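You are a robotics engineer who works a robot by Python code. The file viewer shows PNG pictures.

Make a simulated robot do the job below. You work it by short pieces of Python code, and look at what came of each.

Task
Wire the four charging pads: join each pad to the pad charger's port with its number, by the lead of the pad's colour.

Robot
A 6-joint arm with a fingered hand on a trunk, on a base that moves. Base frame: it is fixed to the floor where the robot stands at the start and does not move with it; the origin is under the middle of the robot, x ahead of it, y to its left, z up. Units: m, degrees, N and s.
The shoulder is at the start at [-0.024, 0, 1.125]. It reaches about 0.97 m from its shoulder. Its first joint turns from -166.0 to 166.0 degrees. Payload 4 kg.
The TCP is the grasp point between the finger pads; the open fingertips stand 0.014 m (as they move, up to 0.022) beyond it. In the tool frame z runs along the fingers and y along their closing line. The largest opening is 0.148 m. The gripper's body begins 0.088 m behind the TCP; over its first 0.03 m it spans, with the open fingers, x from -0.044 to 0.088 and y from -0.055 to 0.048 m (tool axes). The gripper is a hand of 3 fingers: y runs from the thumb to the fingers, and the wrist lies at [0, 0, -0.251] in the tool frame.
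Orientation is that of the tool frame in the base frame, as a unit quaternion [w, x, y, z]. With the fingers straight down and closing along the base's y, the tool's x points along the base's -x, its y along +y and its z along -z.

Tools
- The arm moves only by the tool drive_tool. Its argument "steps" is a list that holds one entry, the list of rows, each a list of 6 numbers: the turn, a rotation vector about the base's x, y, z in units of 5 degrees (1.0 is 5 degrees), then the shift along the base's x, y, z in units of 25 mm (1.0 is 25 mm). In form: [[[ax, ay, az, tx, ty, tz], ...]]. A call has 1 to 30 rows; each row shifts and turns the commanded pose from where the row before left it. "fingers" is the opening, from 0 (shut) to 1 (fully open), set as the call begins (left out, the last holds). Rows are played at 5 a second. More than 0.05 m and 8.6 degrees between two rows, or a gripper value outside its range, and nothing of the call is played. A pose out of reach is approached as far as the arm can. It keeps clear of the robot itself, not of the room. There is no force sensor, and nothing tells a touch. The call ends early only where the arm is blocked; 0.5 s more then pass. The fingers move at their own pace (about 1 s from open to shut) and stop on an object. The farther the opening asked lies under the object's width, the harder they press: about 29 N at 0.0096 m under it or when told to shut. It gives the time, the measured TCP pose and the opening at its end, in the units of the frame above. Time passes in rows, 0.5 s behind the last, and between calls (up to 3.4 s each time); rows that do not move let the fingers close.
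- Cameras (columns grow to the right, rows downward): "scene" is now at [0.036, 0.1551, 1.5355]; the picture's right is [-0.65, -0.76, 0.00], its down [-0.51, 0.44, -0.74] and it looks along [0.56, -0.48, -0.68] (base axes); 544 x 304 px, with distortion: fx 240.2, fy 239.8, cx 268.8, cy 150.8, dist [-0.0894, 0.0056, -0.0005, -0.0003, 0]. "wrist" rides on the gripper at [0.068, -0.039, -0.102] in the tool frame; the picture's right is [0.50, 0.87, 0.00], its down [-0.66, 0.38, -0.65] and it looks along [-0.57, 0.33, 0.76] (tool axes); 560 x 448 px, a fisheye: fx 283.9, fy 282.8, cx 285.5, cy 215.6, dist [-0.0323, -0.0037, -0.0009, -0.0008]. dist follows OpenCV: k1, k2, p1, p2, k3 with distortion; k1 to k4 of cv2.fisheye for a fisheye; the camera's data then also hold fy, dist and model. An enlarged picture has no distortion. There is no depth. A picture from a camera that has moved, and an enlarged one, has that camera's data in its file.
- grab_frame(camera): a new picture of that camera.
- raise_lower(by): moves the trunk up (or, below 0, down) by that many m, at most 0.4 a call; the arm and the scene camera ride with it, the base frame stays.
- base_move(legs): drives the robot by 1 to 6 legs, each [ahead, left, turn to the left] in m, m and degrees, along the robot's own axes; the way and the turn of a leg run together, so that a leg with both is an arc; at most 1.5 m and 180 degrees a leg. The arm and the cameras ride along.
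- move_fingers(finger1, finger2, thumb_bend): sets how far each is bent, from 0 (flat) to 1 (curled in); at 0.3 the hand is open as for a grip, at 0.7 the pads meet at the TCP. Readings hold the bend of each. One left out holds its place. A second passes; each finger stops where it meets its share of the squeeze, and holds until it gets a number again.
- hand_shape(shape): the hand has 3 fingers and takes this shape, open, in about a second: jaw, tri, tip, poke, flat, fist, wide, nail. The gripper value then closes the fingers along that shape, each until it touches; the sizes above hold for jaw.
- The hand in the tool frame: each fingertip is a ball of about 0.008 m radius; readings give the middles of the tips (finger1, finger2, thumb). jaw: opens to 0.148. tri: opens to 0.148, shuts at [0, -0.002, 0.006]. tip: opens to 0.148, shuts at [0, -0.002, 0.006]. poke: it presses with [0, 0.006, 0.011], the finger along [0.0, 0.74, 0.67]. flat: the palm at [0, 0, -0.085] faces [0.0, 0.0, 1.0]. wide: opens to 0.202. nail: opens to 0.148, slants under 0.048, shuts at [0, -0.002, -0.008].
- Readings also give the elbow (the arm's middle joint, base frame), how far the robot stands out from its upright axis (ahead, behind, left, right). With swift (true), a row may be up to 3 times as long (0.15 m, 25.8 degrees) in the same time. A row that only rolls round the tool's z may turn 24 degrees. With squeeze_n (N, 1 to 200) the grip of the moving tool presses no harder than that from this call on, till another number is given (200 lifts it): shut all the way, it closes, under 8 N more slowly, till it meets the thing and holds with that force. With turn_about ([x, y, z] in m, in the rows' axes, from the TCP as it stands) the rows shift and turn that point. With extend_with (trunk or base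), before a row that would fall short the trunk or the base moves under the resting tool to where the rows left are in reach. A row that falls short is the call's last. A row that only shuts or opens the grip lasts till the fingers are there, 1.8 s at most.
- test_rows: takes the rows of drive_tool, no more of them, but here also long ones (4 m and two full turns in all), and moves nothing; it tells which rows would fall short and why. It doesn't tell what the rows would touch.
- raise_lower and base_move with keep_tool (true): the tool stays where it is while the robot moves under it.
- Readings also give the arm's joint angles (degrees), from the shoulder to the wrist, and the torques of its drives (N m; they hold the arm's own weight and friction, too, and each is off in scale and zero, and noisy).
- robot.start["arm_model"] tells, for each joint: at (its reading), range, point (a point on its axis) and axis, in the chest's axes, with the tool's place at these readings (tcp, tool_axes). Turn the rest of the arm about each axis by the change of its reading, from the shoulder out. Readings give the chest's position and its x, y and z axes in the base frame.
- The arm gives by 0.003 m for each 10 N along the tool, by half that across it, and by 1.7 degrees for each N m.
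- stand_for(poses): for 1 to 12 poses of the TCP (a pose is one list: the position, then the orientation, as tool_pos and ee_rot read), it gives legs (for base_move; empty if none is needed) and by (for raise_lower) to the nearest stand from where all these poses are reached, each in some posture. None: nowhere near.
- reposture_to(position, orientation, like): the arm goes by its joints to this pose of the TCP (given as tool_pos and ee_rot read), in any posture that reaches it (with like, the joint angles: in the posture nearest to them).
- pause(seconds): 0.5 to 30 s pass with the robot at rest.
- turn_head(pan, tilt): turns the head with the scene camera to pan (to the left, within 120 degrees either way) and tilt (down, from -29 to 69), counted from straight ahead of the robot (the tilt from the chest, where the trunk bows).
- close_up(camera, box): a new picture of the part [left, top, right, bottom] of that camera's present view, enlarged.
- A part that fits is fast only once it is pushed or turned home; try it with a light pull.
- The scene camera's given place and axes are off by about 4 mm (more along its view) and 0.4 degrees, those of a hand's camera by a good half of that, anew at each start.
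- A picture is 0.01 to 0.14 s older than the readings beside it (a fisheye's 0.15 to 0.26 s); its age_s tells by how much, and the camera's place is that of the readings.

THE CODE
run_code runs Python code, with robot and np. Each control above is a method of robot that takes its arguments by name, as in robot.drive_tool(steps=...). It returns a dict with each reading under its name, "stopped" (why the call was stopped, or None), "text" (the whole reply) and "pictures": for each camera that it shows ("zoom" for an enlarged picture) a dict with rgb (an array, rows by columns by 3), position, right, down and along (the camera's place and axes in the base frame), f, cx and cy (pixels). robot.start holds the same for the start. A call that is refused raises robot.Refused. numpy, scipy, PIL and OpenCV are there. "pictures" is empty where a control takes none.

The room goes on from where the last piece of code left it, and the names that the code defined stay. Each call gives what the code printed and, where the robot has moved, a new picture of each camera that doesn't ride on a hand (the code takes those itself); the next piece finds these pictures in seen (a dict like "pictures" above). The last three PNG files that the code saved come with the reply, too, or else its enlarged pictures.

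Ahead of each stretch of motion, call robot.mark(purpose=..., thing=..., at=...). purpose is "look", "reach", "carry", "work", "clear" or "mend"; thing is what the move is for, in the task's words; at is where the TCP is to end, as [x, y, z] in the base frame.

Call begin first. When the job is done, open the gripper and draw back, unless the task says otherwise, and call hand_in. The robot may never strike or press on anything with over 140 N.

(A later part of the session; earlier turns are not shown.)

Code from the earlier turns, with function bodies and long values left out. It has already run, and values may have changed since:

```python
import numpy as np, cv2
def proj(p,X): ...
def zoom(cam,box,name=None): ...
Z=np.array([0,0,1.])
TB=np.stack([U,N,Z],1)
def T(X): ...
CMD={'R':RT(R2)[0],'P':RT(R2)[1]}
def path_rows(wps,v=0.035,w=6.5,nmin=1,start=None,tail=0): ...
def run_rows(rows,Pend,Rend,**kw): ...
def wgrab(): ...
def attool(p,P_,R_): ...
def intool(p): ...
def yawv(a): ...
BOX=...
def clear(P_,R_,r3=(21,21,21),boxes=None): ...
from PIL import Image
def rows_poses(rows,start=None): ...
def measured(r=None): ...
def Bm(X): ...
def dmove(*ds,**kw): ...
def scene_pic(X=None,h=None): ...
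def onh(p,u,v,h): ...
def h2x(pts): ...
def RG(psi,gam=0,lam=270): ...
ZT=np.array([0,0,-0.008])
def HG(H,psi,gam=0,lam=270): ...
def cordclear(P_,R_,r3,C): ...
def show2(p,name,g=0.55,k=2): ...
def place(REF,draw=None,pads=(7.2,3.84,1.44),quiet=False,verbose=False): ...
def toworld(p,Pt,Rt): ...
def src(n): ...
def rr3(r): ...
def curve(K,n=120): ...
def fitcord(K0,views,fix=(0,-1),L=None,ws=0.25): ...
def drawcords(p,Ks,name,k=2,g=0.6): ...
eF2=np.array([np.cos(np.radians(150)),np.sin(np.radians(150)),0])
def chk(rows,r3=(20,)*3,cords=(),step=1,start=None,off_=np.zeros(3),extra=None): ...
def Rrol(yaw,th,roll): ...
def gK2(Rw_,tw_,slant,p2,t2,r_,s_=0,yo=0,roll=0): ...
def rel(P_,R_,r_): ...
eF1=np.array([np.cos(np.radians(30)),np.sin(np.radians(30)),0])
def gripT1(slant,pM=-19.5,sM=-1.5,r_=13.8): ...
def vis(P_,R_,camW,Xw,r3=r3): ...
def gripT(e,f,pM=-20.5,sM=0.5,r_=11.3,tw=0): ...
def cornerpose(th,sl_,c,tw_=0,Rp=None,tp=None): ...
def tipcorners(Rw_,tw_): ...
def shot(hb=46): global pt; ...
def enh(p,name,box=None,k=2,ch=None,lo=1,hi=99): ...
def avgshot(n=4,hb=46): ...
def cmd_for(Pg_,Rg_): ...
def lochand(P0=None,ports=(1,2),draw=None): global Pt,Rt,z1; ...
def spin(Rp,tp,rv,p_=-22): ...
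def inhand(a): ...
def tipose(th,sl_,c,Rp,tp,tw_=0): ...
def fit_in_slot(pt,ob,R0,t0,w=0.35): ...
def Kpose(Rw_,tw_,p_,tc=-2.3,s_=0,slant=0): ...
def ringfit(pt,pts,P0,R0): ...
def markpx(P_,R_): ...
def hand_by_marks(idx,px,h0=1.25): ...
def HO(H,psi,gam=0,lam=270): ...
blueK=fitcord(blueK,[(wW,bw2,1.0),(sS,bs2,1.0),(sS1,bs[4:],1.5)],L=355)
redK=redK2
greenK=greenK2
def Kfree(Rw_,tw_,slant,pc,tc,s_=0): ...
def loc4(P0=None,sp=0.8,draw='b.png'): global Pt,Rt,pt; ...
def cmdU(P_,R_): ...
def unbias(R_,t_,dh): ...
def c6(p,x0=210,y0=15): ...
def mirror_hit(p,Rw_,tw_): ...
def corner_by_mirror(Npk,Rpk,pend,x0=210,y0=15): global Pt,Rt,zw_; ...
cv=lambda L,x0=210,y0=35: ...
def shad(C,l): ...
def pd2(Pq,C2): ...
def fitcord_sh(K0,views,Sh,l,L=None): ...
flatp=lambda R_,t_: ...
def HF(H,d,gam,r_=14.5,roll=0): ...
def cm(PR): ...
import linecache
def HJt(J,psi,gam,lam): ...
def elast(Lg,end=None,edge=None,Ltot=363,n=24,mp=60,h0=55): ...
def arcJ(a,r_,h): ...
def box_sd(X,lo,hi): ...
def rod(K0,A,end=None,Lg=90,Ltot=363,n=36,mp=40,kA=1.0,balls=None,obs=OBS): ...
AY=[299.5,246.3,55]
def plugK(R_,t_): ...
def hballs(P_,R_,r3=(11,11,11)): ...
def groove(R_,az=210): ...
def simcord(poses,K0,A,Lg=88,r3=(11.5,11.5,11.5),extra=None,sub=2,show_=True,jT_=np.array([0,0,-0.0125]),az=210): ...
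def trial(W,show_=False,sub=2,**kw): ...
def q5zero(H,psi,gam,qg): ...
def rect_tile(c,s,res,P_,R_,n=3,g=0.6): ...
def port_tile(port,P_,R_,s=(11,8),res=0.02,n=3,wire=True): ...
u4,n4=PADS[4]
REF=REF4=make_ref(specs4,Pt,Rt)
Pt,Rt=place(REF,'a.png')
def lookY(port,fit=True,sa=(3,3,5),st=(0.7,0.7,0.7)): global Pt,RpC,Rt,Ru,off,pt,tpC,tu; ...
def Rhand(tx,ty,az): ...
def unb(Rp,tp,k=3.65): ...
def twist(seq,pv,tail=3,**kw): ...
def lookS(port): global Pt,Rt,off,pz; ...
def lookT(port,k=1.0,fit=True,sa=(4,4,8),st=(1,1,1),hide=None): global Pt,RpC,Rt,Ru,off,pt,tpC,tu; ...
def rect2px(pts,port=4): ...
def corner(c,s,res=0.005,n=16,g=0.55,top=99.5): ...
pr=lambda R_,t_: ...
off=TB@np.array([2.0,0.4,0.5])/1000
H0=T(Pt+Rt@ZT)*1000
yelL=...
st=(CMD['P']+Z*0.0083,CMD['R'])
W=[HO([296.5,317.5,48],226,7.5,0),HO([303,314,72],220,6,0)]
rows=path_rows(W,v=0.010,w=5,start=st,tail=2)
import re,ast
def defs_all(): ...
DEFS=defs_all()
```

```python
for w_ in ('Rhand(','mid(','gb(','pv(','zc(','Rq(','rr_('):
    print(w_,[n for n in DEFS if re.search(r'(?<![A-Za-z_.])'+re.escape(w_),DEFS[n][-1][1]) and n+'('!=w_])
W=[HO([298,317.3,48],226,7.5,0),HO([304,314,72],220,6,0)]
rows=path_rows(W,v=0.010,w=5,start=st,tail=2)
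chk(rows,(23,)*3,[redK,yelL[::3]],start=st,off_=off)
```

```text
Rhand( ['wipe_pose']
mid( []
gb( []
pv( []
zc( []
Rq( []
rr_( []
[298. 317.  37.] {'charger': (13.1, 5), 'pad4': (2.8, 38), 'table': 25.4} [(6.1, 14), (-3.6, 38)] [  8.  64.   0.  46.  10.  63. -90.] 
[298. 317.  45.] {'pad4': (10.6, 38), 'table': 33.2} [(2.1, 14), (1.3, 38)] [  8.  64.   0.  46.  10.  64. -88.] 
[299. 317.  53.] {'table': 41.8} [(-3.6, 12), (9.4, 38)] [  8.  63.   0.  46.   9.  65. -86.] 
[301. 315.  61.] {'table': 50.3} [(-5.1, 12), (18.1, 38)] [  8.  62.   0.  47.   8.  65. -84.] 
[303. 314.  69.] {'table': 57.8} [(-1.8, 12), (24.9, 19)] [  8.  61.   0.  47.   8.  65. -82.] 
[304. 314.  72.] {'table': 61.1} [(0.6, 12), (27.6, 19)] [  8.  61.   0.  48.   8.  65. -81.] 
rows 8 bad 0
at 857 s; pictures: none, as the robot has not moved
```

```python
W=[HO([299,317.3,50],227,8,0),HO([313,316,72],223,7,0)]
rows=path_rows(W,v=0.010,w=5,start=st,tail=3)
chk(rows,(20.3,)*3,[redK,yelL[::3]],start=st,off_=off)
robot.mark(purpose='clear',thing="small plug of the yellow lead, home in pad 4",at=[float(x) for x in W[-1][0]])
r=dmove([-0.3,0,4.0],[-0.3,0,4.3])
rows=[[0.]*6]+path_rows(W,v=0.010,w=5,tail=3)
r=run_rows(rows,*W[-1],fingers=0.17,squeeze_n=200)
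Pt,Rt=place(REF); off=Pt-CMD['P']
wW=attool(wgrab(),Pt,Rt); show2(wW,'b.png',0.7,2)
Image.fromarray(port_tile(4,Pt,Rt,s=(12,10),res=0.022,n=4)).save('a.png')
zs=scene_pic(Bm([330,290,50])[0],40); show2(zs,'c.png',0.6,2)
```

```text
[299. 317.  38.] {'charger': (14.5, 5), 'pad4': (3.4, 38), 'table': 26.0} [(8.0, 14), (-4.2, 38)] [  8.  64.   0.  46.  11.  63. -90.] 
[299. 317.  46.] {'pad4': (11.6, 38), 'table': 34.2} [(4.2, 12), (1.2, 38)] [  8.  64.   0.  46.  10.  64. -89.] 
[302. 317.  54.] {'table': 42.9} [(1.5, 12), (9.6, 38)] [  8.  63.   0.  45.  10.  65. -88.] 
[307. 317.  62.] {'table': 50.9} [(4.3, 12), (18.4, 38)] [  8.  63.   0.  46.   9.  66. -87.] 
[311. 316.  69.] {'table': 57.9} [(9.2, 12), (25.6, 0)] [  8.  62.   0.  46.   9.  66. -86.] 
[313. 316.  72.] {'table': 61.0} [(11.9, 12), (28.4, 0)] [  9.  62.   0.  46.   9.  67. -85.] 
rows 9 bad 0
t 857.9 tcp(T) [296.7687 318.244   25.2   ] err mm(T) [ 2.0171  1.3016 -0.2759] rot err [ 0.2151 -0.0896 -0.3837] stopped None
 bend [0.73, 0.73, 0.63] tips [[0.0107, 0.0064, -0.0074], [-0.0105, 0.0066, -0.0095], [-0.0001, -0.0095, -0.0094]] 
 q [8.1, 64.4, 0.0, 46.5, 10.9, 62.3, -90.1] tau [0.49, -24.94, 0.62, -5.69, 0.28, 0.01, -0.05]
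t 860.7 tcp(T) [311.7357 317.1732  64.    ] err mm(T) [1.7107 1.5732 0.4404] rot err [-0.13   -0.0065 -0.2481] stopped None
 bend [0.68, 0.68, 0.57] tips [[0.0179, 0.0101, -0.0081], [-0.0177, 0.0097, -0.0075], [0.0, -0.0211, -0.0081]] 
 q [8.8, 61.9, 0.0, 45.0, 8.8, 66.9, -85.1] tau [1.87, -26.37, 0.11, -6.58, 0.12, -0.18, -0.05]
place: true-read [ 0.76 -0.62  0.51] true-cmd [2.47 0.95 0.95] rot [-0.03 -0.05  0.02] sd [0.19 0.12 0.22]
    [('scrR', 0.96, [-0.03, -0.01]), ('p2', 0.98, [0.04, -0.01]), ('scr2', 0.97, [-0.04, 0.02]), ('t5', 0.99, [0.01, 0.01])]
at 861 s; pictures: scene, b.png, a.png, c.png
```

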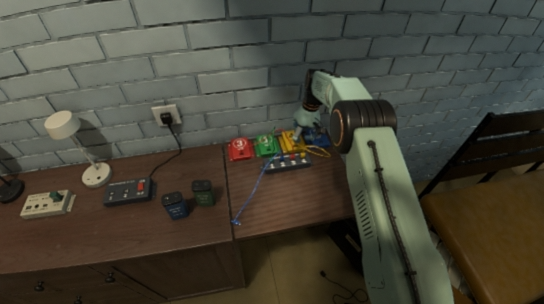

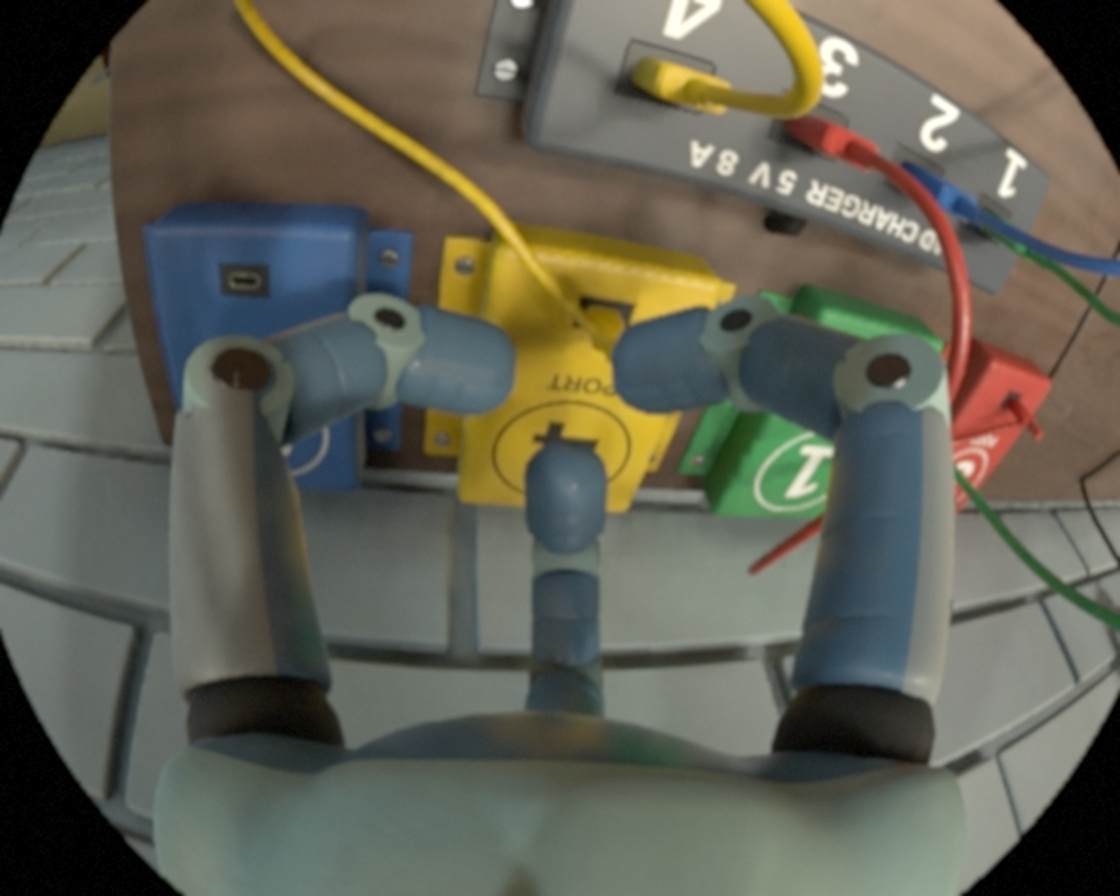

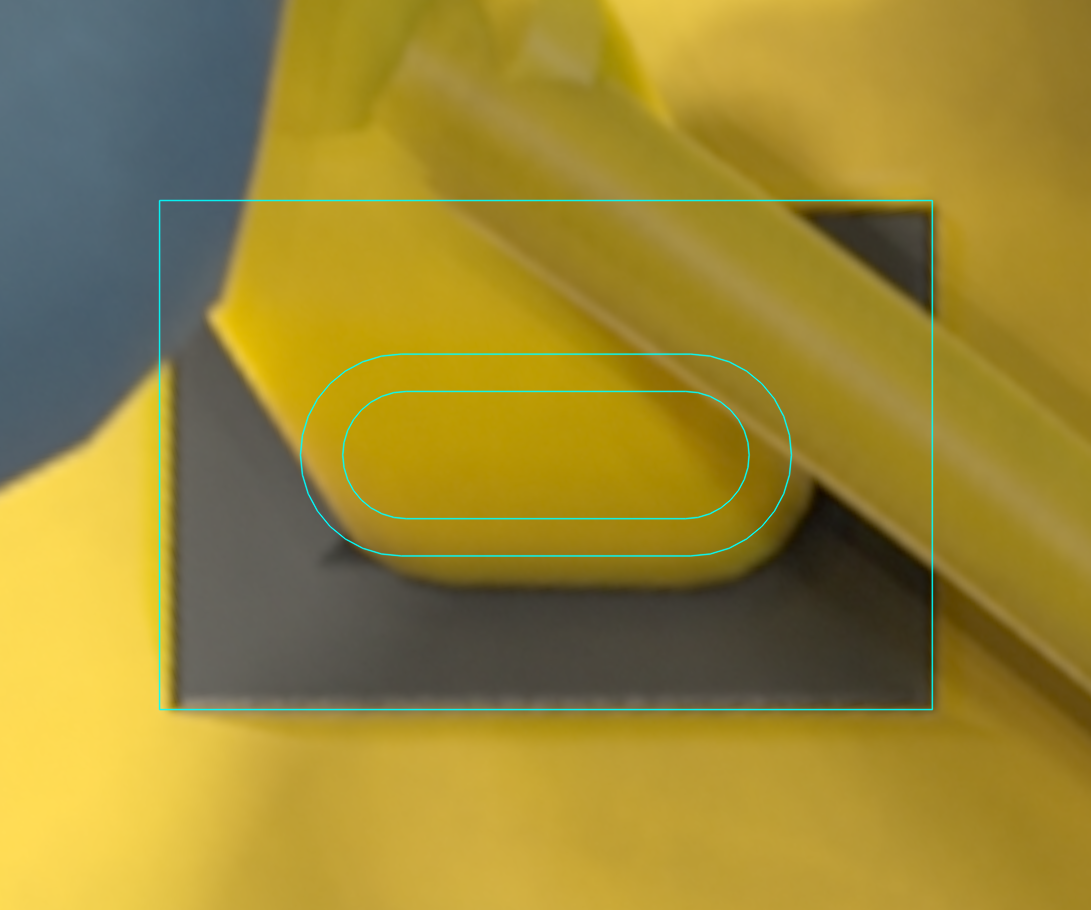

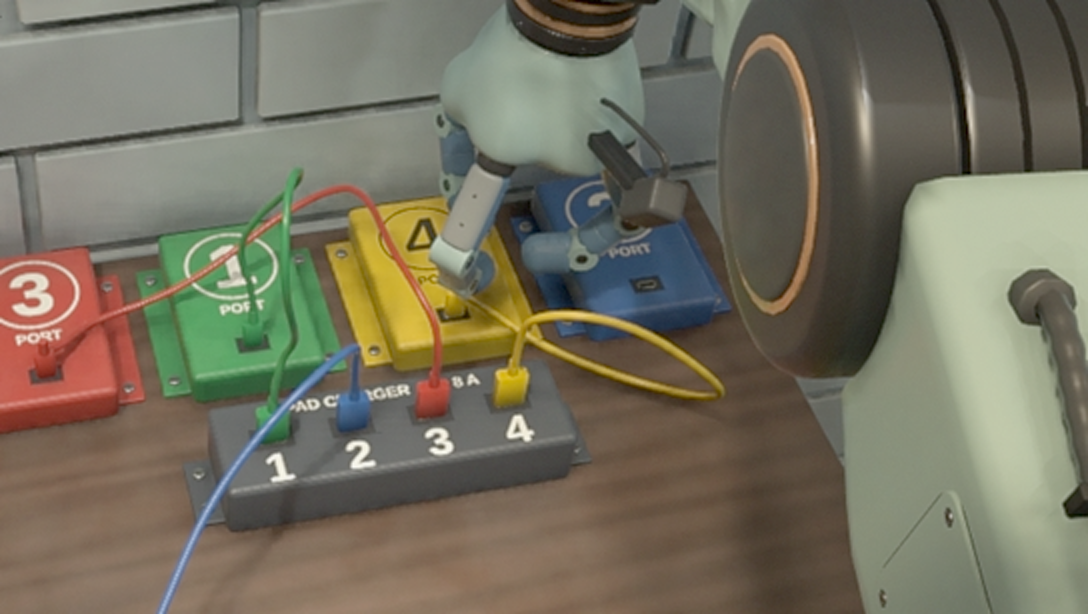

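```python
sB=scene_pic(Bm([30,70,10])[0],16); drawcords(sB,[blueK],'a.png',g=0.6)
sB2=scene_pic(Bm([60,140,40])[0],48); drawcords(sB2,[blueK],'b.png',g=0.6)
sY=scene_pic(Bm([350,230,50])[0],36); wY=wW
print(blueK.round(0).tolist()); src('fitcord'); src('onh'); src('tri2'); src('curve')
```

```text
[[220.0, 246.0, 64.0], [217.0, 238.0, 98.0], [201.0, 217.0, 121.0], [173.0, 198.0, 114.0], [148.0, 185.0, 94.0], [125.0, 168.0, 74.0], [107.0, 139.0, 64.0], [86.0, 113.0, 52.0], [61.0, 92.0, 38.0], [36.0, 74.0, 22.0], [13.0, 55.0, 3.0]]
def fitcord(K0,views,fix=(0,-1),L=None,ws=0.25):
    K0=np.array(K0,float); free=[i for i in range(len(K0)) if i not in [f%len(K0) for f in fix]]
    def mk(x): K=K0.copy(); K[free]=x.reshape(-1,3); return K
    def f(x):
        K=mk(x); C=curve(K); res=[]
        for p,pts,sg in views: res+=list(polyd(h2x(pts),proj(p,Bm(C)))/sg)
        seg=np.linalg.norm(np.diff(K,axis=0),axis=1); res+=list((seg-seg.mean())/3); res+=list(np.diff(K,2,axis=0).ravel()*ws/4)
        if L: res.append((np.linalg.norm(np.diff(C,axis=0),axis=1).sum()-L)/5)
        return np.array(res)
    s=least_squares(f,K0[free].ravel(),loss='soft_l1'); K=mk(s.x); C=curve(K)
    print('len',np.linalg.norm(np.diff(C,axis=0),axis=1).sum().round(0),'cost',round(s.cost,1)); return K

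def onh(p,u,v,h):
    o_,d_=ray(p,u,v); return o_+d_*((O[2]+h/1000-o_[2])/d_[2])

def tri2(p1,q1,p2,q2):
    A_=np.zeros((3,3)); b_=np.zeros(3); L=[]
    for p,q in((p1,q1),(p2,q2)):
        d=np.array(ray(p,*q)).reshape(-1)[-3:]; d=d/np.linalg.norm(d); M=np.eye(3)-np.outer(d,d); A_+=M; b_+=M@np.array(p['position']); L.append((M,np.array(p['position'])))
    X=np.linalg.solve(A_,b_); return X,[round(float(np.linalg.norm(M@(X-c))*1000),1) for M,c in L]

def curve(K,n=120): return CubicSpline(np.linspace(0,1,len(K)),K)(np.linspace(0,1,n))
at 861 s; pictures: a.png, b.png
```

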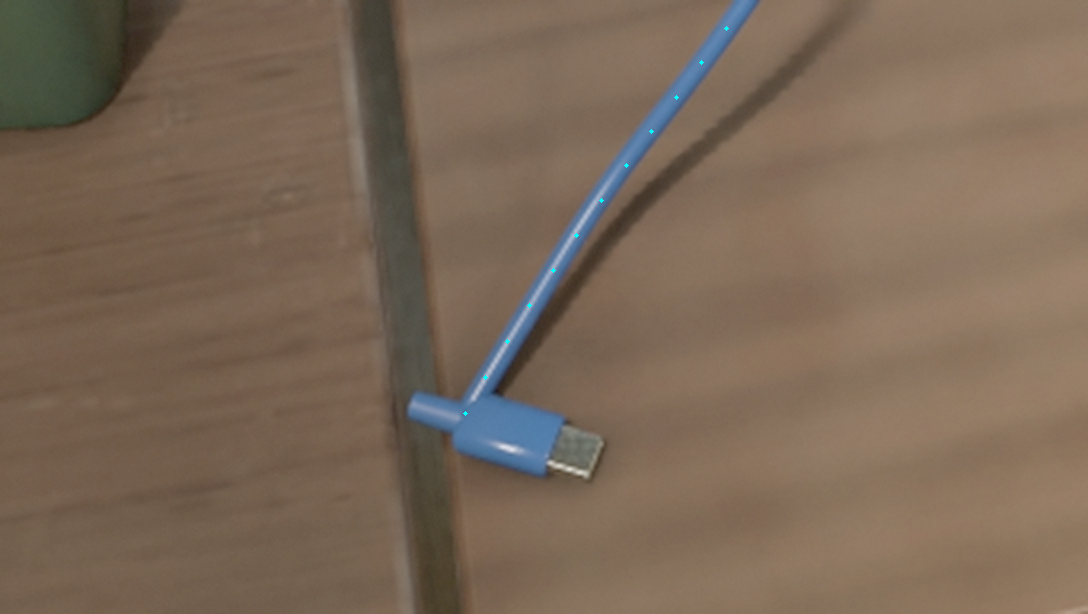

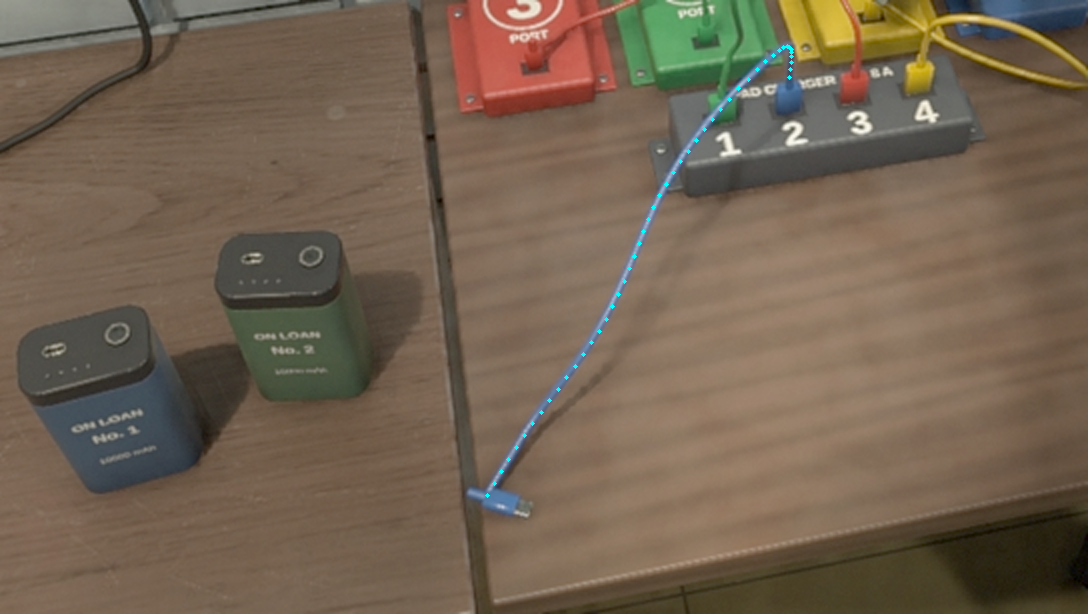

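```python
pb=[T(onh(sB2,*h2x([p])[0],0))*1000 for p in ((262,400),(367,397),(372,355))]; print(np.round(pb,0))
for hh in (80,90,100,110,120): print(hh,[(T(onh(sB2,*h2x([p])[0],hh))*1000).round(0)[:2].tolist() for p in ((218,298),(342,292),(340,232),(222,236))])
print([(T(onh(sB,*h2x([p])[0],3))*1000).round(1).tolist() for p in ((463,415),(596,458))])
shd=[(500,390),(560,292),(620,225),(700,150),(780,75),(850,10)]; print([(T(onh(sB,*h2x([p])[0],0))*1000).round(0).tolist()[:2] for p in shd]); print(T(sB['position'])*1000)
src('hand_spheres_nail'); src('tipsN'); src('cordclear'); print(eF1,eF2,ZT)
```

```text
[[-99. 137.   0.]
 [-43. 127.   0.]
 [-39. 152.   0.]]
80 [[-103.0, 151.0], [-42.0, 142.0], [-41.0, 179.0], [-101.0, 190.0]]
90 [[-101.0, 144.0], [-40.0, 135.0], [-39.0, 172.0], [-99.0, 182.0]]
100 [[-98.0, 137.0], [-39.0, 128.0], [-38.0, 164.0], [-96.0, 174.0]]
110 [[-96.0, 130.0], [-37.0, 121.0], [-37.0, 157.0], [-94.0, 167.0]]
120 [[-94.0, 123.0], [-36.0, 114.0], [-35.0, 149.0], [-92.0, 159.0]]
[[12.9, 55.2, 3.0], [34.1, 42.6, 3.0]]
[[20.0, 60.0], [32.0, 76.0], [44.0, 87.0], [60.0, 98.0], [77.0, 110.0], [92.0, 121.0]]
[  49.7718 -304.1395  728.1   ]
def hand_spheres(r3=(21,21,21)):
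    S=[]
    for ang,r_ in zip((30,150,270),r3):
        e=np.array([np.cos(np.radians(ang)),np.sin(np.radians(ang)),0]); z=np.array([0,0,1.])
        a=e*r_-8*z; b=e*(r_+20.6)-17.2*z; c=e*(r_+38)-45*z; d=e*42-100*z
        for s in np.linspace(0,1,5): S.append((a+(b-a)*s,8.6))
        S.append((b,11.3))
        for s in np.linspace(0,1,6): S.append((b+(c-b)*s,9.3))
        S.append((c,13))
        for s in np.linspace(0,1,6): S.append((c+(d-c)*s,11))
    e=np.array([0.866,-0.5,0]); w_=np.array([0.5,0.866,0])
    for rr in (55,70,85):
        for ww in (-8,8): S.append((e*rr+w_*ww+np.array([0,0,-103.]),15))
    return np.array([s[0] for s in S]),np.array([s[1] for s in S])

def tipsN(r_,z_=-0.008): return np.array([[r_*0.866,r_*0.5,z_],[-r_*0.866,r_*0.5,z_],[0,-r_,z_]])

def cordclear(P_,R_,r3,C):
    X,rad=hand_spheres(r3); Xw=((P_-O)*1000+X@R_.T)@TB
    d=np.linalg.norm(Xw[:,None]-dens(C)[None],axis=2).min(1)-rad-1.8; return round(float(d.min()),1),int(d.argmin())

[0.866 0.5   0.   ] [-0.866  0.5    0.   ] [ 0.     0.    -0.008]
at 861 s; pictures: none, as the robot has not moved
```

```python
BOX['bank']=([-104,124,0],[-36,178,104],5)
yelK=np.array([AY,[299.5,246.3,64],[312,236,92],[343,216,104],[375,200,89],[396,200,56],[396,217,22],[377,246,3],[349,273,8],[321,297,24],[u4,n4,39.6]])[1:]
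yw_=[(515,365),(520,335),(540,317),(580,315),(640,333),(690,362),(720,388),(700,396),(640,385),(580,362),(520,330),(470,297)]
zs_now=scene_pic(Bm([330,290,50])[0],40)
yelK=fitcord(yelK,[(zs_now,yw_,1.0),(wY,[(240,5),(280,55),(340,105),(420,155),(480,200),(530,265),(590,325),(735,105),(800,105),(812,70),(770,10)],2.0)],L=347); print(yelK.round(0).tolist())
def HC(H,d,gam,r_=10):
    """fingers 1 and 2 pinch at H; the thumb stands ahead in direction d"""
    R_=RG(d-120,gam,d+180); return Bm(H)[0]-R_@(ZT-np.array([0,-1.,0])*r_/2000),R_
Hp=np.array([60,91,37.]); gh=cm(HC(Hp+[3,3,30],219,14))
W=[HO([322,305,120],220,5,0),HO([322,225,168],200,3,0),HO([245,125,165],160,5,30),HO([125,100,125],118,11,39),gh]
rows=path_rows(W,v=0.034,w=8,tail=3); chk(rows,(20,)*3,[redK,greenK,blueK,yelK],off_=off)
print(clear(*HC(Hp,219,14),(20,)*3))
```

```text
len 352.0 cost 13.4
[[300.0, 246.0, 64.0], [309.0, 235.0, 105.0], [342.0, 224.0, 102.0], [372.0, 221.0, 78.0], [398.0, 224.0, 50.0], [408.0, 240.0, 18.0], [388.0, 266.0, -0.0], [355.0, 282.0, 9.0], [325.0, 301.0, 24.0], [296.0, 319.0, 40.0]]
[316. 313.  85.] {'table': 74.4} [(20.9, 12), (72.1, 12), (61.4, 12), (33.3, 5)] [  9.  60.   0.  48.   8.  66. -84.] 
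[320. 304. 111.] {'table': 100.6} [(30.7, 5), (70.1, 12), (71.6, 12), (34.7, 5)] [  9.  55.   0.  52.   7.  66. -82.] 
[322. 283. 133.] {'table': 123.2} [(44.5, 5), (69.9, 12), (75.7, 5), (36.5, 1)] [  9.  49.   0.  61.   6.  63. -76.] 
[322. 254. 150.] {'table': 140.6} [(62.4, 5), (71.1, 12), (77.8, 5), (36.0, 38)] [  9.  43.   0.  70.   6.  60. -70.] 
[319. 228. 164.] {'table': 154.1} [(78.9, 0), (70.4, 12), (81.4, 5), (47.1, 38)] [  9.  38.   0.  78.   5.  58. -62.] 
[308. 206. 167.] {'table': 158.2} [(86.3, 0), (62.4, 12), (77.4, 5), (49.4, 19)] [  8.  34.   0.  84.   5.  56. -54.] 
[293. 187. 167.] {'table': 157.4} [(87.9, 19), (53.6, 12), (71.0, 5), (54.6, 24)] [  7.  32.   0.  89.   5.  54. -45.] 
[278. 167. 166.] {'table': 156.5} [(91.8, 24), (50.0, 12), (68.8, 5), (61.0, 24)] [  6.  29.   0.  93.   5.  52. -36.] 
[263. 148. 166.] {'table': 155.7} [(100.6, 24), (52.1, 12), (70.3, 5), (74.6, 24)] [  5.  27.   0.  98.   6.  50. -28.] 
[247. 131. 164.] {'table': 153.8} [(111.3, 24), (56.1, 12), (72.6, 5), (91.1, 24)] [  3.  25.   0. 101.   6.  49. -19.] 
[227. 121. 159.] {'table': 148.4} [(117.3, 24), (55.7, 12), (69.0, 5), (104.1, 31)] [  1.  25.   0. 103.   6.  48.  -9.] 
[205. 117. 152.] {'table': 140.8} [(121.7, 24), (54.9, 12), (62.4, 5), (112.7, 31)] [ -1.  26.   0. 103.   7.  48.   0.] 
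[183. 112. 144.] {'table': 133.2} [(130.1, 24), (59.3, 12), (58.7, 5), (125.1, 31)] [ -4.  26.   0. 104.   8.  47.   9.] 
[161. 108. 137.] {'table': 125.7} [(139.7, 31), (67.5, 12), (57.3, 5), (140.5, 31)] [ -6.  27.   0. 104.   9.  47.  18.] 
[139. 103. 129.] {'table': 117.8} [(152.1, 31), (77.7, 16), (56.7, 5), (158.5, 31)] [ -8.  28.   0. 104.  11.  46.  27.] 
[116.  99. 116.] {'table': 104.4} [(165.6, 31), (88.0, 17), (45.2, 0), (177.6, 31)] [-10.  30.   0. 104.  12.  45.  35.] 
[91. 95. 96.] {'table': 84.4} [(170.3, 12), (100.3, 18), (29.0, 0), (198.6, 31)] [-12.  33.   0. 103.  14.  43.  43.] 
[69. 92. 77.] {'table': 65.7} [(163.2, 12), (114.3, 18), (20.1, 0), (219.6, 31)] [-14.  36.   0. 102.  16.  42.  50.] 
[59. 91. 68.] {'table': 57.2} [(161.4, 12), (121.2, 18), (17.6, 19), (229.8, 31)] [-15.  37.   0. 102.  17.  41.  53.] 
rows 22 bad 0
{'table': 27.2}
at 861 s; pictures: 4915_zoom.png
```

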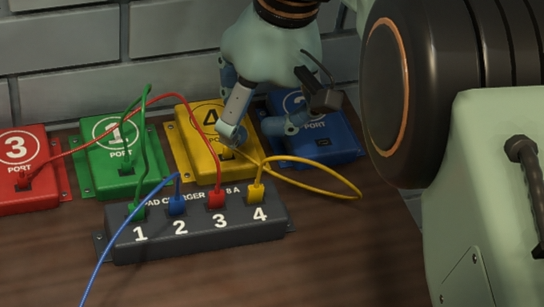

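```python
def boxclear(P_,R_,r3,nm='bank'):
    b=hballs(P_,R_,r3); d,_=box_sd(b[:,:3],np.array(BOX[nm][0],float),np.array(BOX[nm][1],float)); d=d-b[:,3]; return round(float(d.min()),1),int(d.argmin())
bc=[boxclear(P_+off,R_,(20,)*3) for P_,R_ in rows_poses(rows)]; print(min(bc),boxclear(*HC(Hp,219,14),(20,)*3)); assert min(bc)[0]>18
robot.mark(purpose='reach',thing="blue lead, by its cord near the small plug",at=[float(x) for x in HC(Hp,219,14)[0]])
r=run_rows(rows,*gh,fingers=0.16); TAU0=r['joint torques']
off=TB@np.array([1.3,0.9,0.5])/1000
Pm,Rt=measured(); Pt=0.5*(Pm+CMD['P']+off)
wW=attool(wgrab(),Pt,Rt); drawcords(wW,[blueK],'a.png',g=0.7)
zs=scene_pic(Bm([50,90,40])[0],36); show2(zs,'c.png',0.6,2)
```

```text
(60.0, 62) (33.1, 61)
t 865.2 tcp(T) [55.3928 90.2085 57.8   ] err mm(T) [ 0.1398  1.4286 -1.7003] rot err [-0.1606  0.0801 -0.1631] stopped None
 bend [0.68, 0.68, 0.57] tips [[0.0179, 0.0101, -0.0081], [-0.0177, 0.0097, -0.0075], [0.0007, -0.0197, -0.0089]] 
 q [-15.1, 37.1, 0.0, 101.4, 16.6, 41.3, 52.9] tau [1.74, -21.19, 0.38, -4.63, 0.16, -0.18, -0.19]
at 865 s; pictures: scene, a.png, c.png
```

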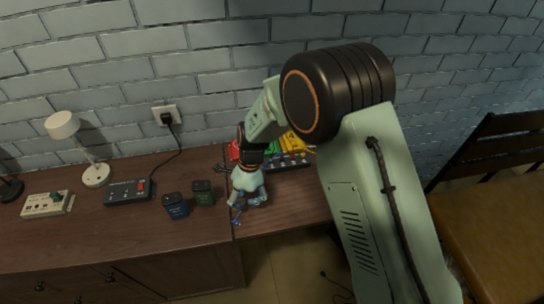

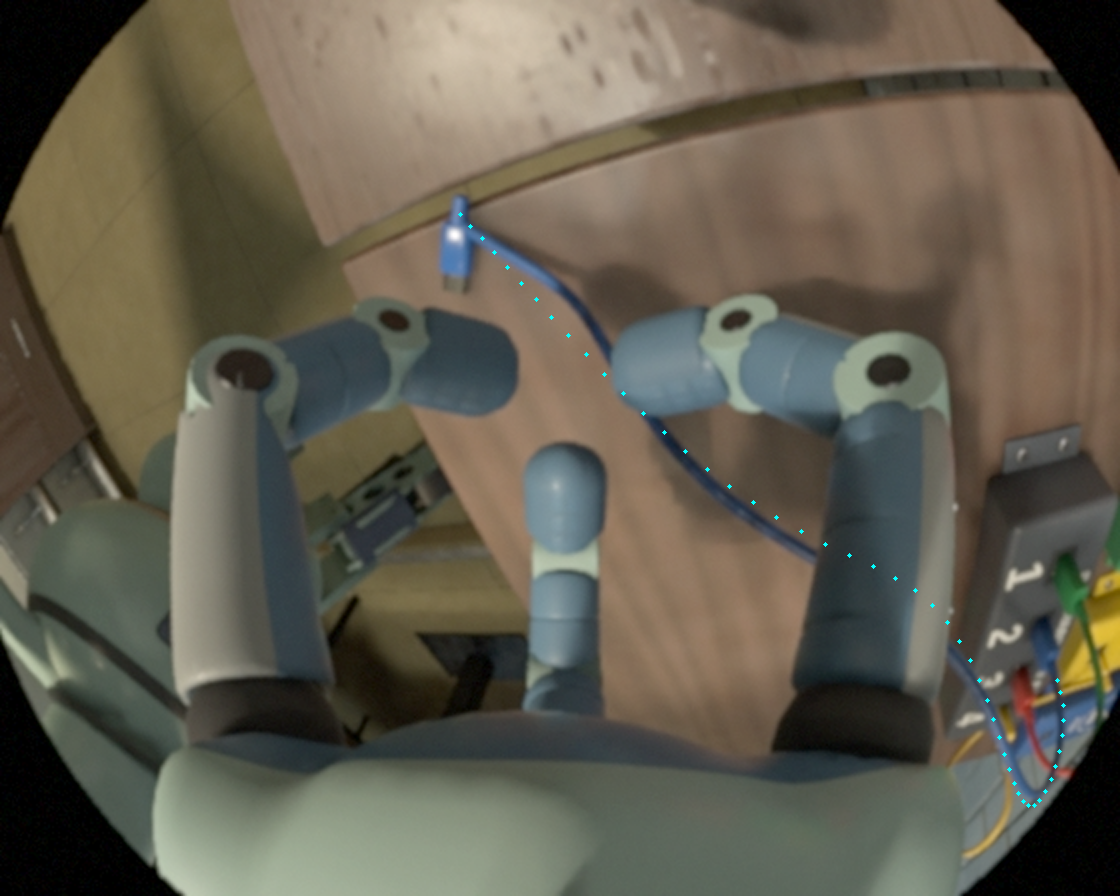

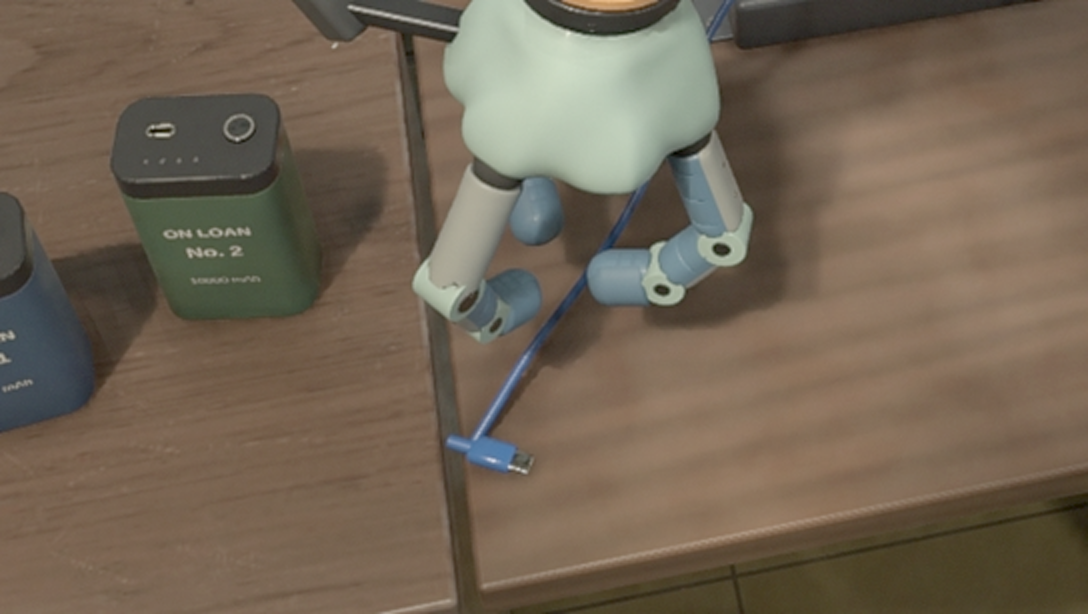

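```python
Jw=T(onh(wW,*h2x([(459,226)])[0],3))*1000; Js=T(onh(sB,*h2x([(463,415)])[0],3))*1000; print(Jw.round(1),Js.round(1))
def shifted(p,d): q=dict(p); q['position']=np.array(p['position'])+TB@np.array(d)/1000; return q
sBs=shifted(sB,Jw-Js); sB2s=shifted(sB2,Jw-Js)
bw=[(475,232),(510,255),(545,275),(570,298),(590,325),(608,355),(655,425),(680,458),(720,495),(770,528),(812,557),(955,660),(985,700),(1005,750),(1020,785),(1040,797),(1058,750),(1058,700)]
bs=[(485,378),(530,305),(576,236),(626,165),(676,97),(726,28)]
bs2=[(590,345),(620,285),(645,225),(680,160),(730,100),(775,55),(790,47),(790,75)]
C_=curve(blueK); K0=C_[np.linspace(0,119,17).round().astype(int)]; K0[-1]=Jw
blueK=fitcord(K0,[(wW,bw,1.0),(sBs,bs,2.0),(sB2s,bs2,1.5)],L=347,ws=0.4); print(blueK.round(0).tolist())
drawcords(wW,[blueK],'a.png',g=0.7)
C_=curve(blueK,400); s_=np.r_[0,np.cumsum(np.linalg.norm(np.diff(C_[::-1],axis=0),axis=1))]
for a in (20,35,50,65,80):
    i=np.searchsorted(s_,a); X=C_[::-1][i]; d=C_[::-1][i-6]-C_[::-1][i+6]; print(a,X.round(1),'heading',round(np.degrees(np.arctan2(d[1],d[0]))%360),'slope',round(np.degrees(np.arcsin(-d[2]/np.linalg.norm(d)))))
```

```text
[16.7 53.7  3. ] [12.9 55.2  3. ]
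len 350.0 cost 5.4
[[220.0, 246.0, 64.0], [223.0, 243.0, 85.0], [218.0, 235.0, 105.0], [209.0, 221.0, 117.0], [192.0, 208.0, 113.0], [174.0, 198.0, 106.0], [157.0, 189.0, 96.0], [141.0, 177.0, 86.0], [128.0, 162.0, 78.0], [115.0, 145.0, 71.0], [103.0, 129.0, 62.0], [91.0, 113.0, 53.0], [77.0, 102.0, 41.0], [62.0, 93.0, 28.0], [47.0, 84.0, 15.0], [31.0, 70.0, 8.0], [17.0, 54.0, 3.0]]
20 [30.1 68.4  7.6] heading 226 slope 13
35 [40.6 78.6 11.8] heading 221 slope 21
50 [51.  86.4 18.6] heading 212 slope 34
65 [61.1 92.2 27.7] heading 209 slope 39
80 [71.4 98.3 36.7] heading 212 slope 36
at 865 s; pictures: a.png
```

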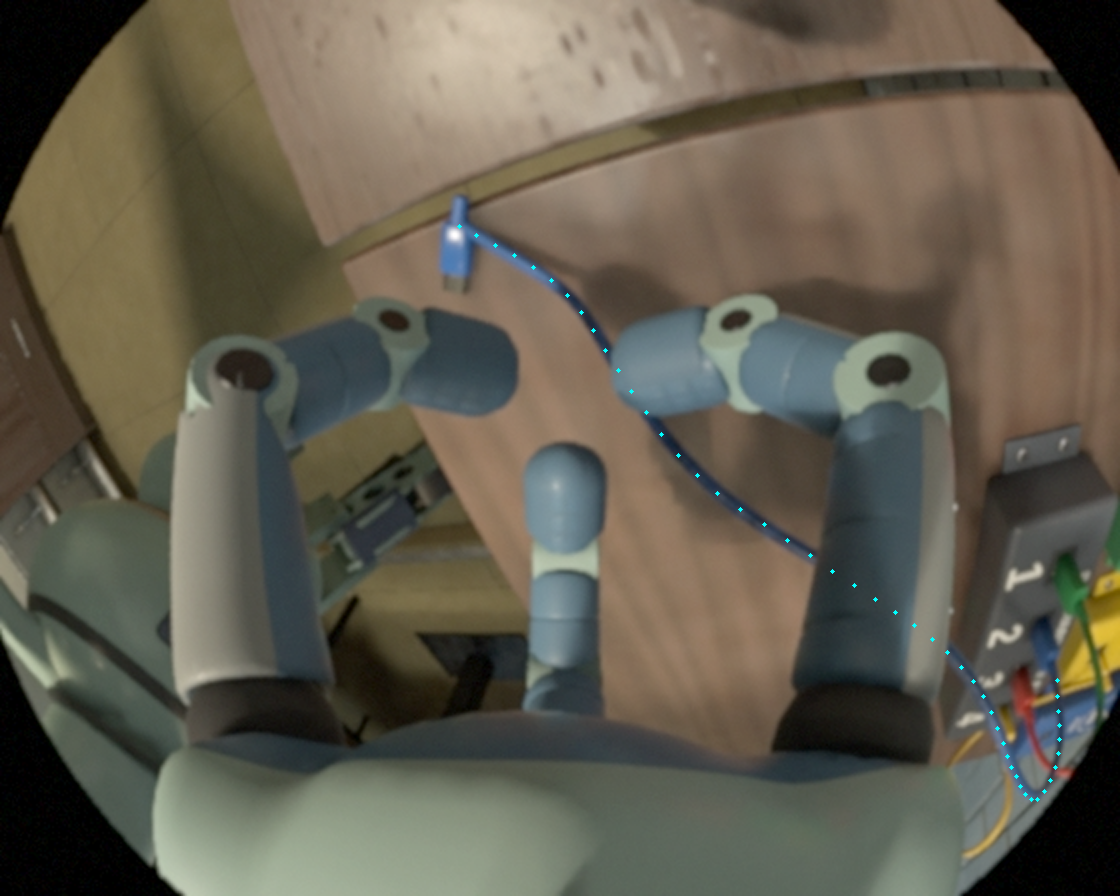

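```python
Hp=np.array([58.6,90.8,25.4]); off=Pt-CMD['P']; print((off@TB*1000).round(2))
off=off+Z*0.0006
for gam in (8,11,14):
    g=HC(Hp,213,gam); print(gam,boxclear(*g,(19.5,)*3),clear(*g,(19.5,)*3),cordclear(*g,(19.5,)*3,curve(blueK)),cordclear(*g,(10,10,9),curve(blueK)))
g=cm(HC(Hp,213,12)); rows=path_rows([g],v=0.012,w=5,tail=3); chk(rows,(19.5,)*3,[blueK],off_=off)
r=run_rows(rows,*g,fingers=0.14); TAU0=r['joint torques']
Pm,Rt=measured(); Pt=0.5*(Pm+CMD['P']+off)
q=proj(intool(wgrab()),np.array([0,0.003,-0.008]))[0]; pt=intool(zoom('wrist',[q[0]-60,q[1]-60,q[0]+60,q[1]+60])); drawcords(toworld(pt,Pt,Rt),[blueK],'a.png',g=0.7)
zs=shifted(scene_pic(Bm([55,88,25])[0],14),Jw-Js); drawcords(zs,[blueK],'c.png',g=0.6)
```

```text
[ 0.72  1.16 -0.6 ]
8 (17.3, 61) {'table': 16.1} (6.3, 38) (-1.8, 0)
11 (21.9, 61) {'table': 15.9} (6.7, 19) (-1.8, 0)
14 (26.5, 61) {'table': 15.7} (6.8, 19) (-1.8, 0)
[57. 91. 63.] {'table': 51.7} [(16.1, 19)] [-15.  37.   0. 102.  17.  40.  53.] 
[56. 90. 53.] {'table': 41.7} [(10.7, 19)] [-15.  38.   0. 103.  17.  38.  54.] 
[56. 89. 41.] {'table': 30.4} [(6.6, 19)] [-16.  39.   0. 103.  17.  36.  56.] 
[55. 88. 31.] {'table': 20.4} [(6.0, 19)] [-16.  40.   0. 104.  17.  34.  57.] 
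[54. 88. 26.] {'table': 15.8} [(6.7, 19)] [-16.  40.   0. 104.  17.  33.  58.] 
rows 8 bad 0
t 866.9 tcp(T) [54.4207 89.2839 19.1   ] err mm(T) [2.0373 3.2178 0.4855] rot err [-0.3216  0.2865 -0.0374] stopped None
 bend [0.7, 0.7, 0.58] tips [[0.0158, 0.0084, -0.0085], [-0.0162, 0.0095, -0.0074], [0.0004, -0.0176, -0.0073]] 
 q [-15.8, 40.7, 0.0, 103.0, 17.4, 34.0, 57.8] tau [0.79, -21.37, 0.56, -3.9, 0.15, -0.05, -0.15]
at 867 s; pictures: scene, a.png, c.png
```

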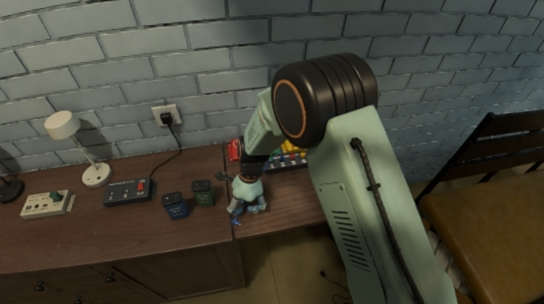

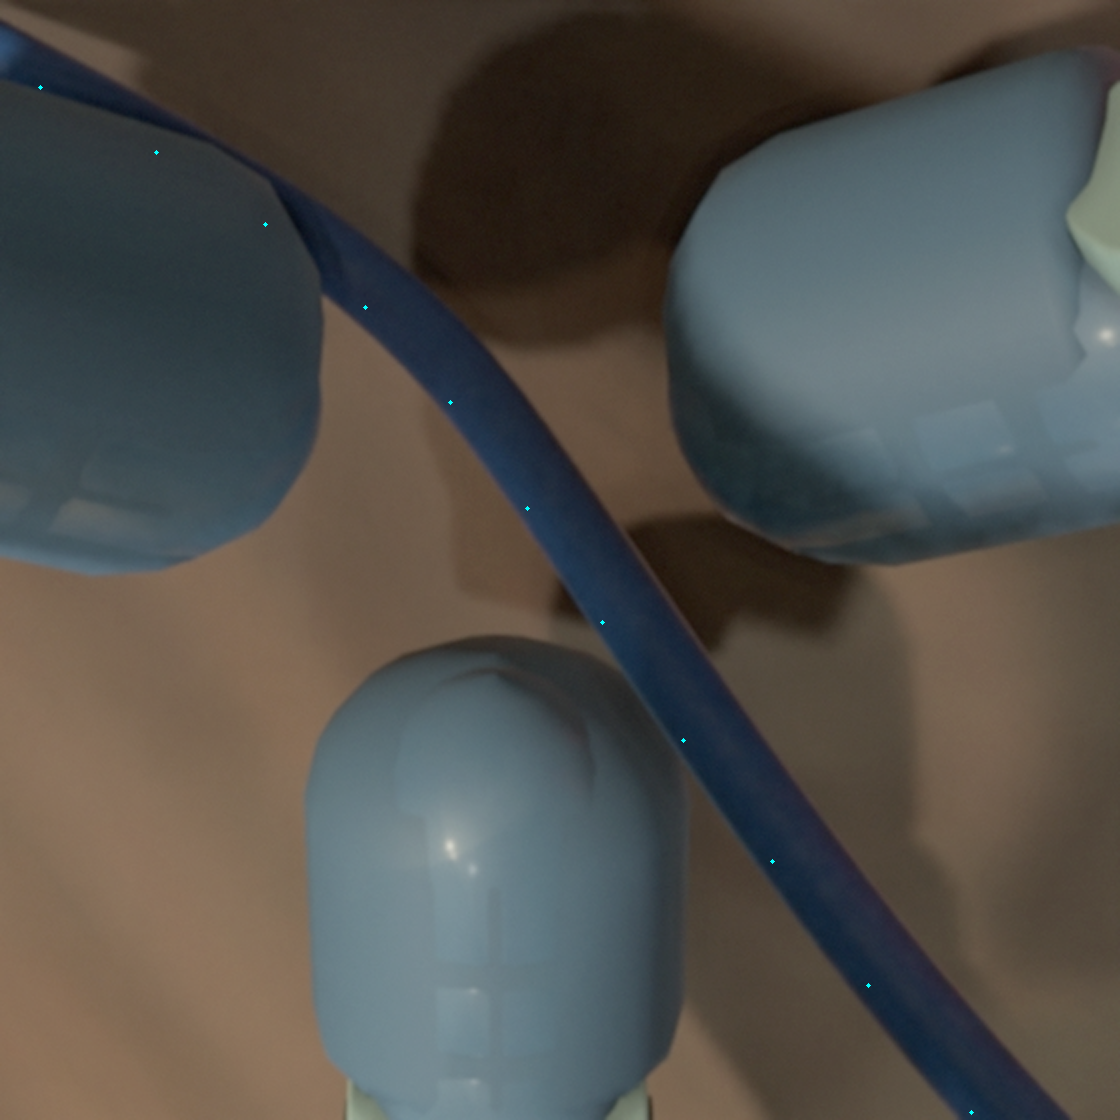

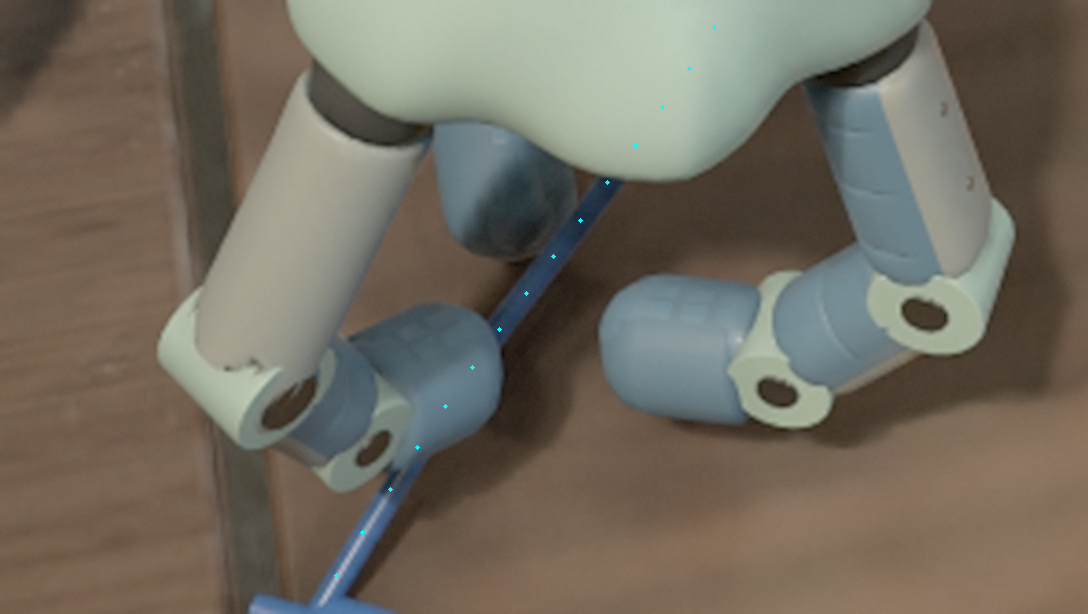

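```python
d=yawv(123)@TB*2.0
r=dmove(d,[0,0,0],tail=3,fingers=0.0,squeeze_n=6)
Pm,Rt=measured(); Pt=0.5*(Pm+CMD['P']+off); print(rr3(r))
q=proj(intool(wgrab()),np.array([0,0.003,-0.008]))[0]; pt=intool(zoom('wrist',[q[0]-70,q[1]-70,q[0]+70,q[1]+70])); show2(pt,'a.png',0.6,2)
zs=shifted(scene_pic(Bm([48,80,20])[0],16),Jw-Js); show2(zs,'c.png',0.6,2)
```

```text
t 868.4 tcp(T) [51.1772 88.6059 19.9   ] err mm(T) [-0.117   0.8625  1.2855] rot err [-0.3216  0.2865 -0.0374] stopped None
 bend [0.74, 0.74, 0.65] tips [[0.0065, 0.0038, -0.0061], [-0.008, 0.0039, -0.0059], [0.0004, -0.0074, -0.0069]] 
 q [-15.8, 40.8, 0.0, 102.7, 17.3, 34.2, 57.9] tau [0.99, -20.82, 0.4, -4.17, 0.11, -0.09, -0.07]
[7.5 8.9 7.4]
at 869 s; pictures: scene, a.png, c.png
```

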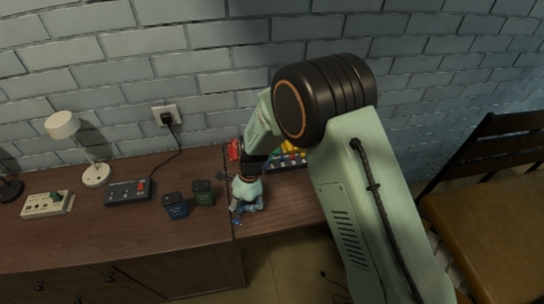

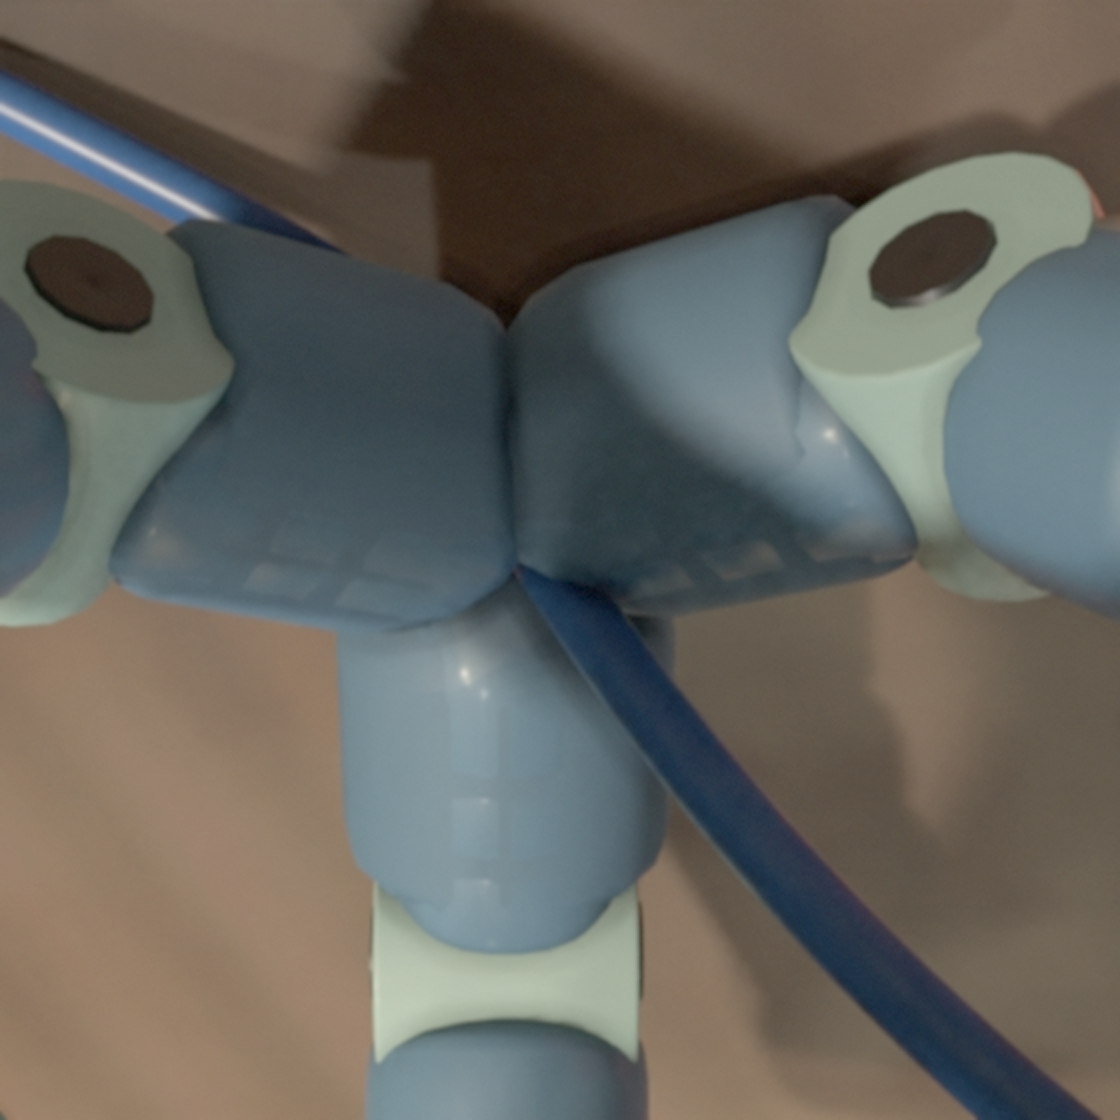

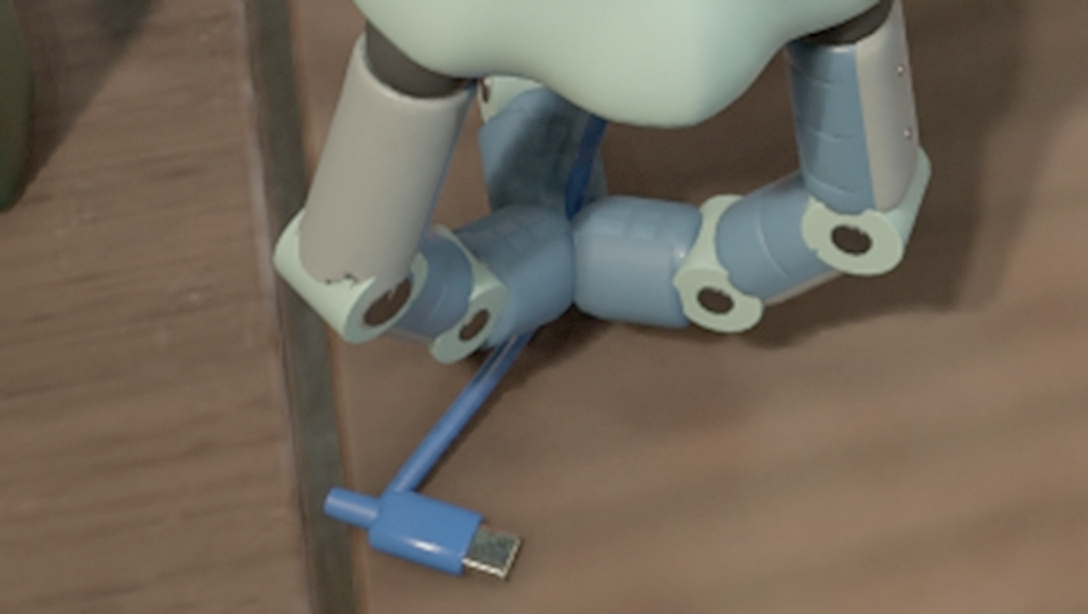

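```python
off=TB@np.array([1.0,1.1,0.3])/1000
H0=T(CMD['P']+off+CMD['R']@ZT)*1000; print(H0.round(1))
W=[HO(H0+[2,-1,30],95,12,33),HO([82,66,92],104,9,45)]
rows=path_rows(W,v=0.012,w=5,tail=3); print(min(boxclear(P_+off,R_,(9,)*3) for P_,R_ in rows_poses(rows)))
robot.mark(purpose='carry',thing="small plug of the blue lead to the table's front edge, to hang nose down",at=[float(x) for x in HG([219,-5,12],150)[0]])
r=run_rows(rows,*W[-1]); print(rr3(r))
Pm,Rt=measured(); Pt=0.5*(Pm+CMD['P']+off)
wW=attool(wgrab(),Pt,Rt); show2(wW,'a.png',0.7,2)
zs=shifted(scene_pic(Bm([75,60,55])[0],30),Jw-Js); show2(zs,'c.png',0.6,2)
```

```text
[53.7 89.7 26.7]
(26.2, 61)
t 871.0 tcp(T) [80.5941 64.5557 84.4   ] err mm(T) [0.4791 0.5407 0.6015] rot err [-0.2591  0.1217 -0.0635] stopped None
 bend [0.74, 0.74, 0.65] tips [[0.0069, 0.0025, -0.007], [-0.0072, 0.0032, -0.0066], [0.0005, -0.0062, -0.0074]] 
 q [-15.6, 30.2, 0.0, 109.2, 9.5, 38.4, 53.8] tau [0.61, -18.12, 0.65, -5.1, 0.04, -0.04, -0.09]
[7.3 7.9 6.2]
at 871 s; pictures: scene, a.png, c.png
```

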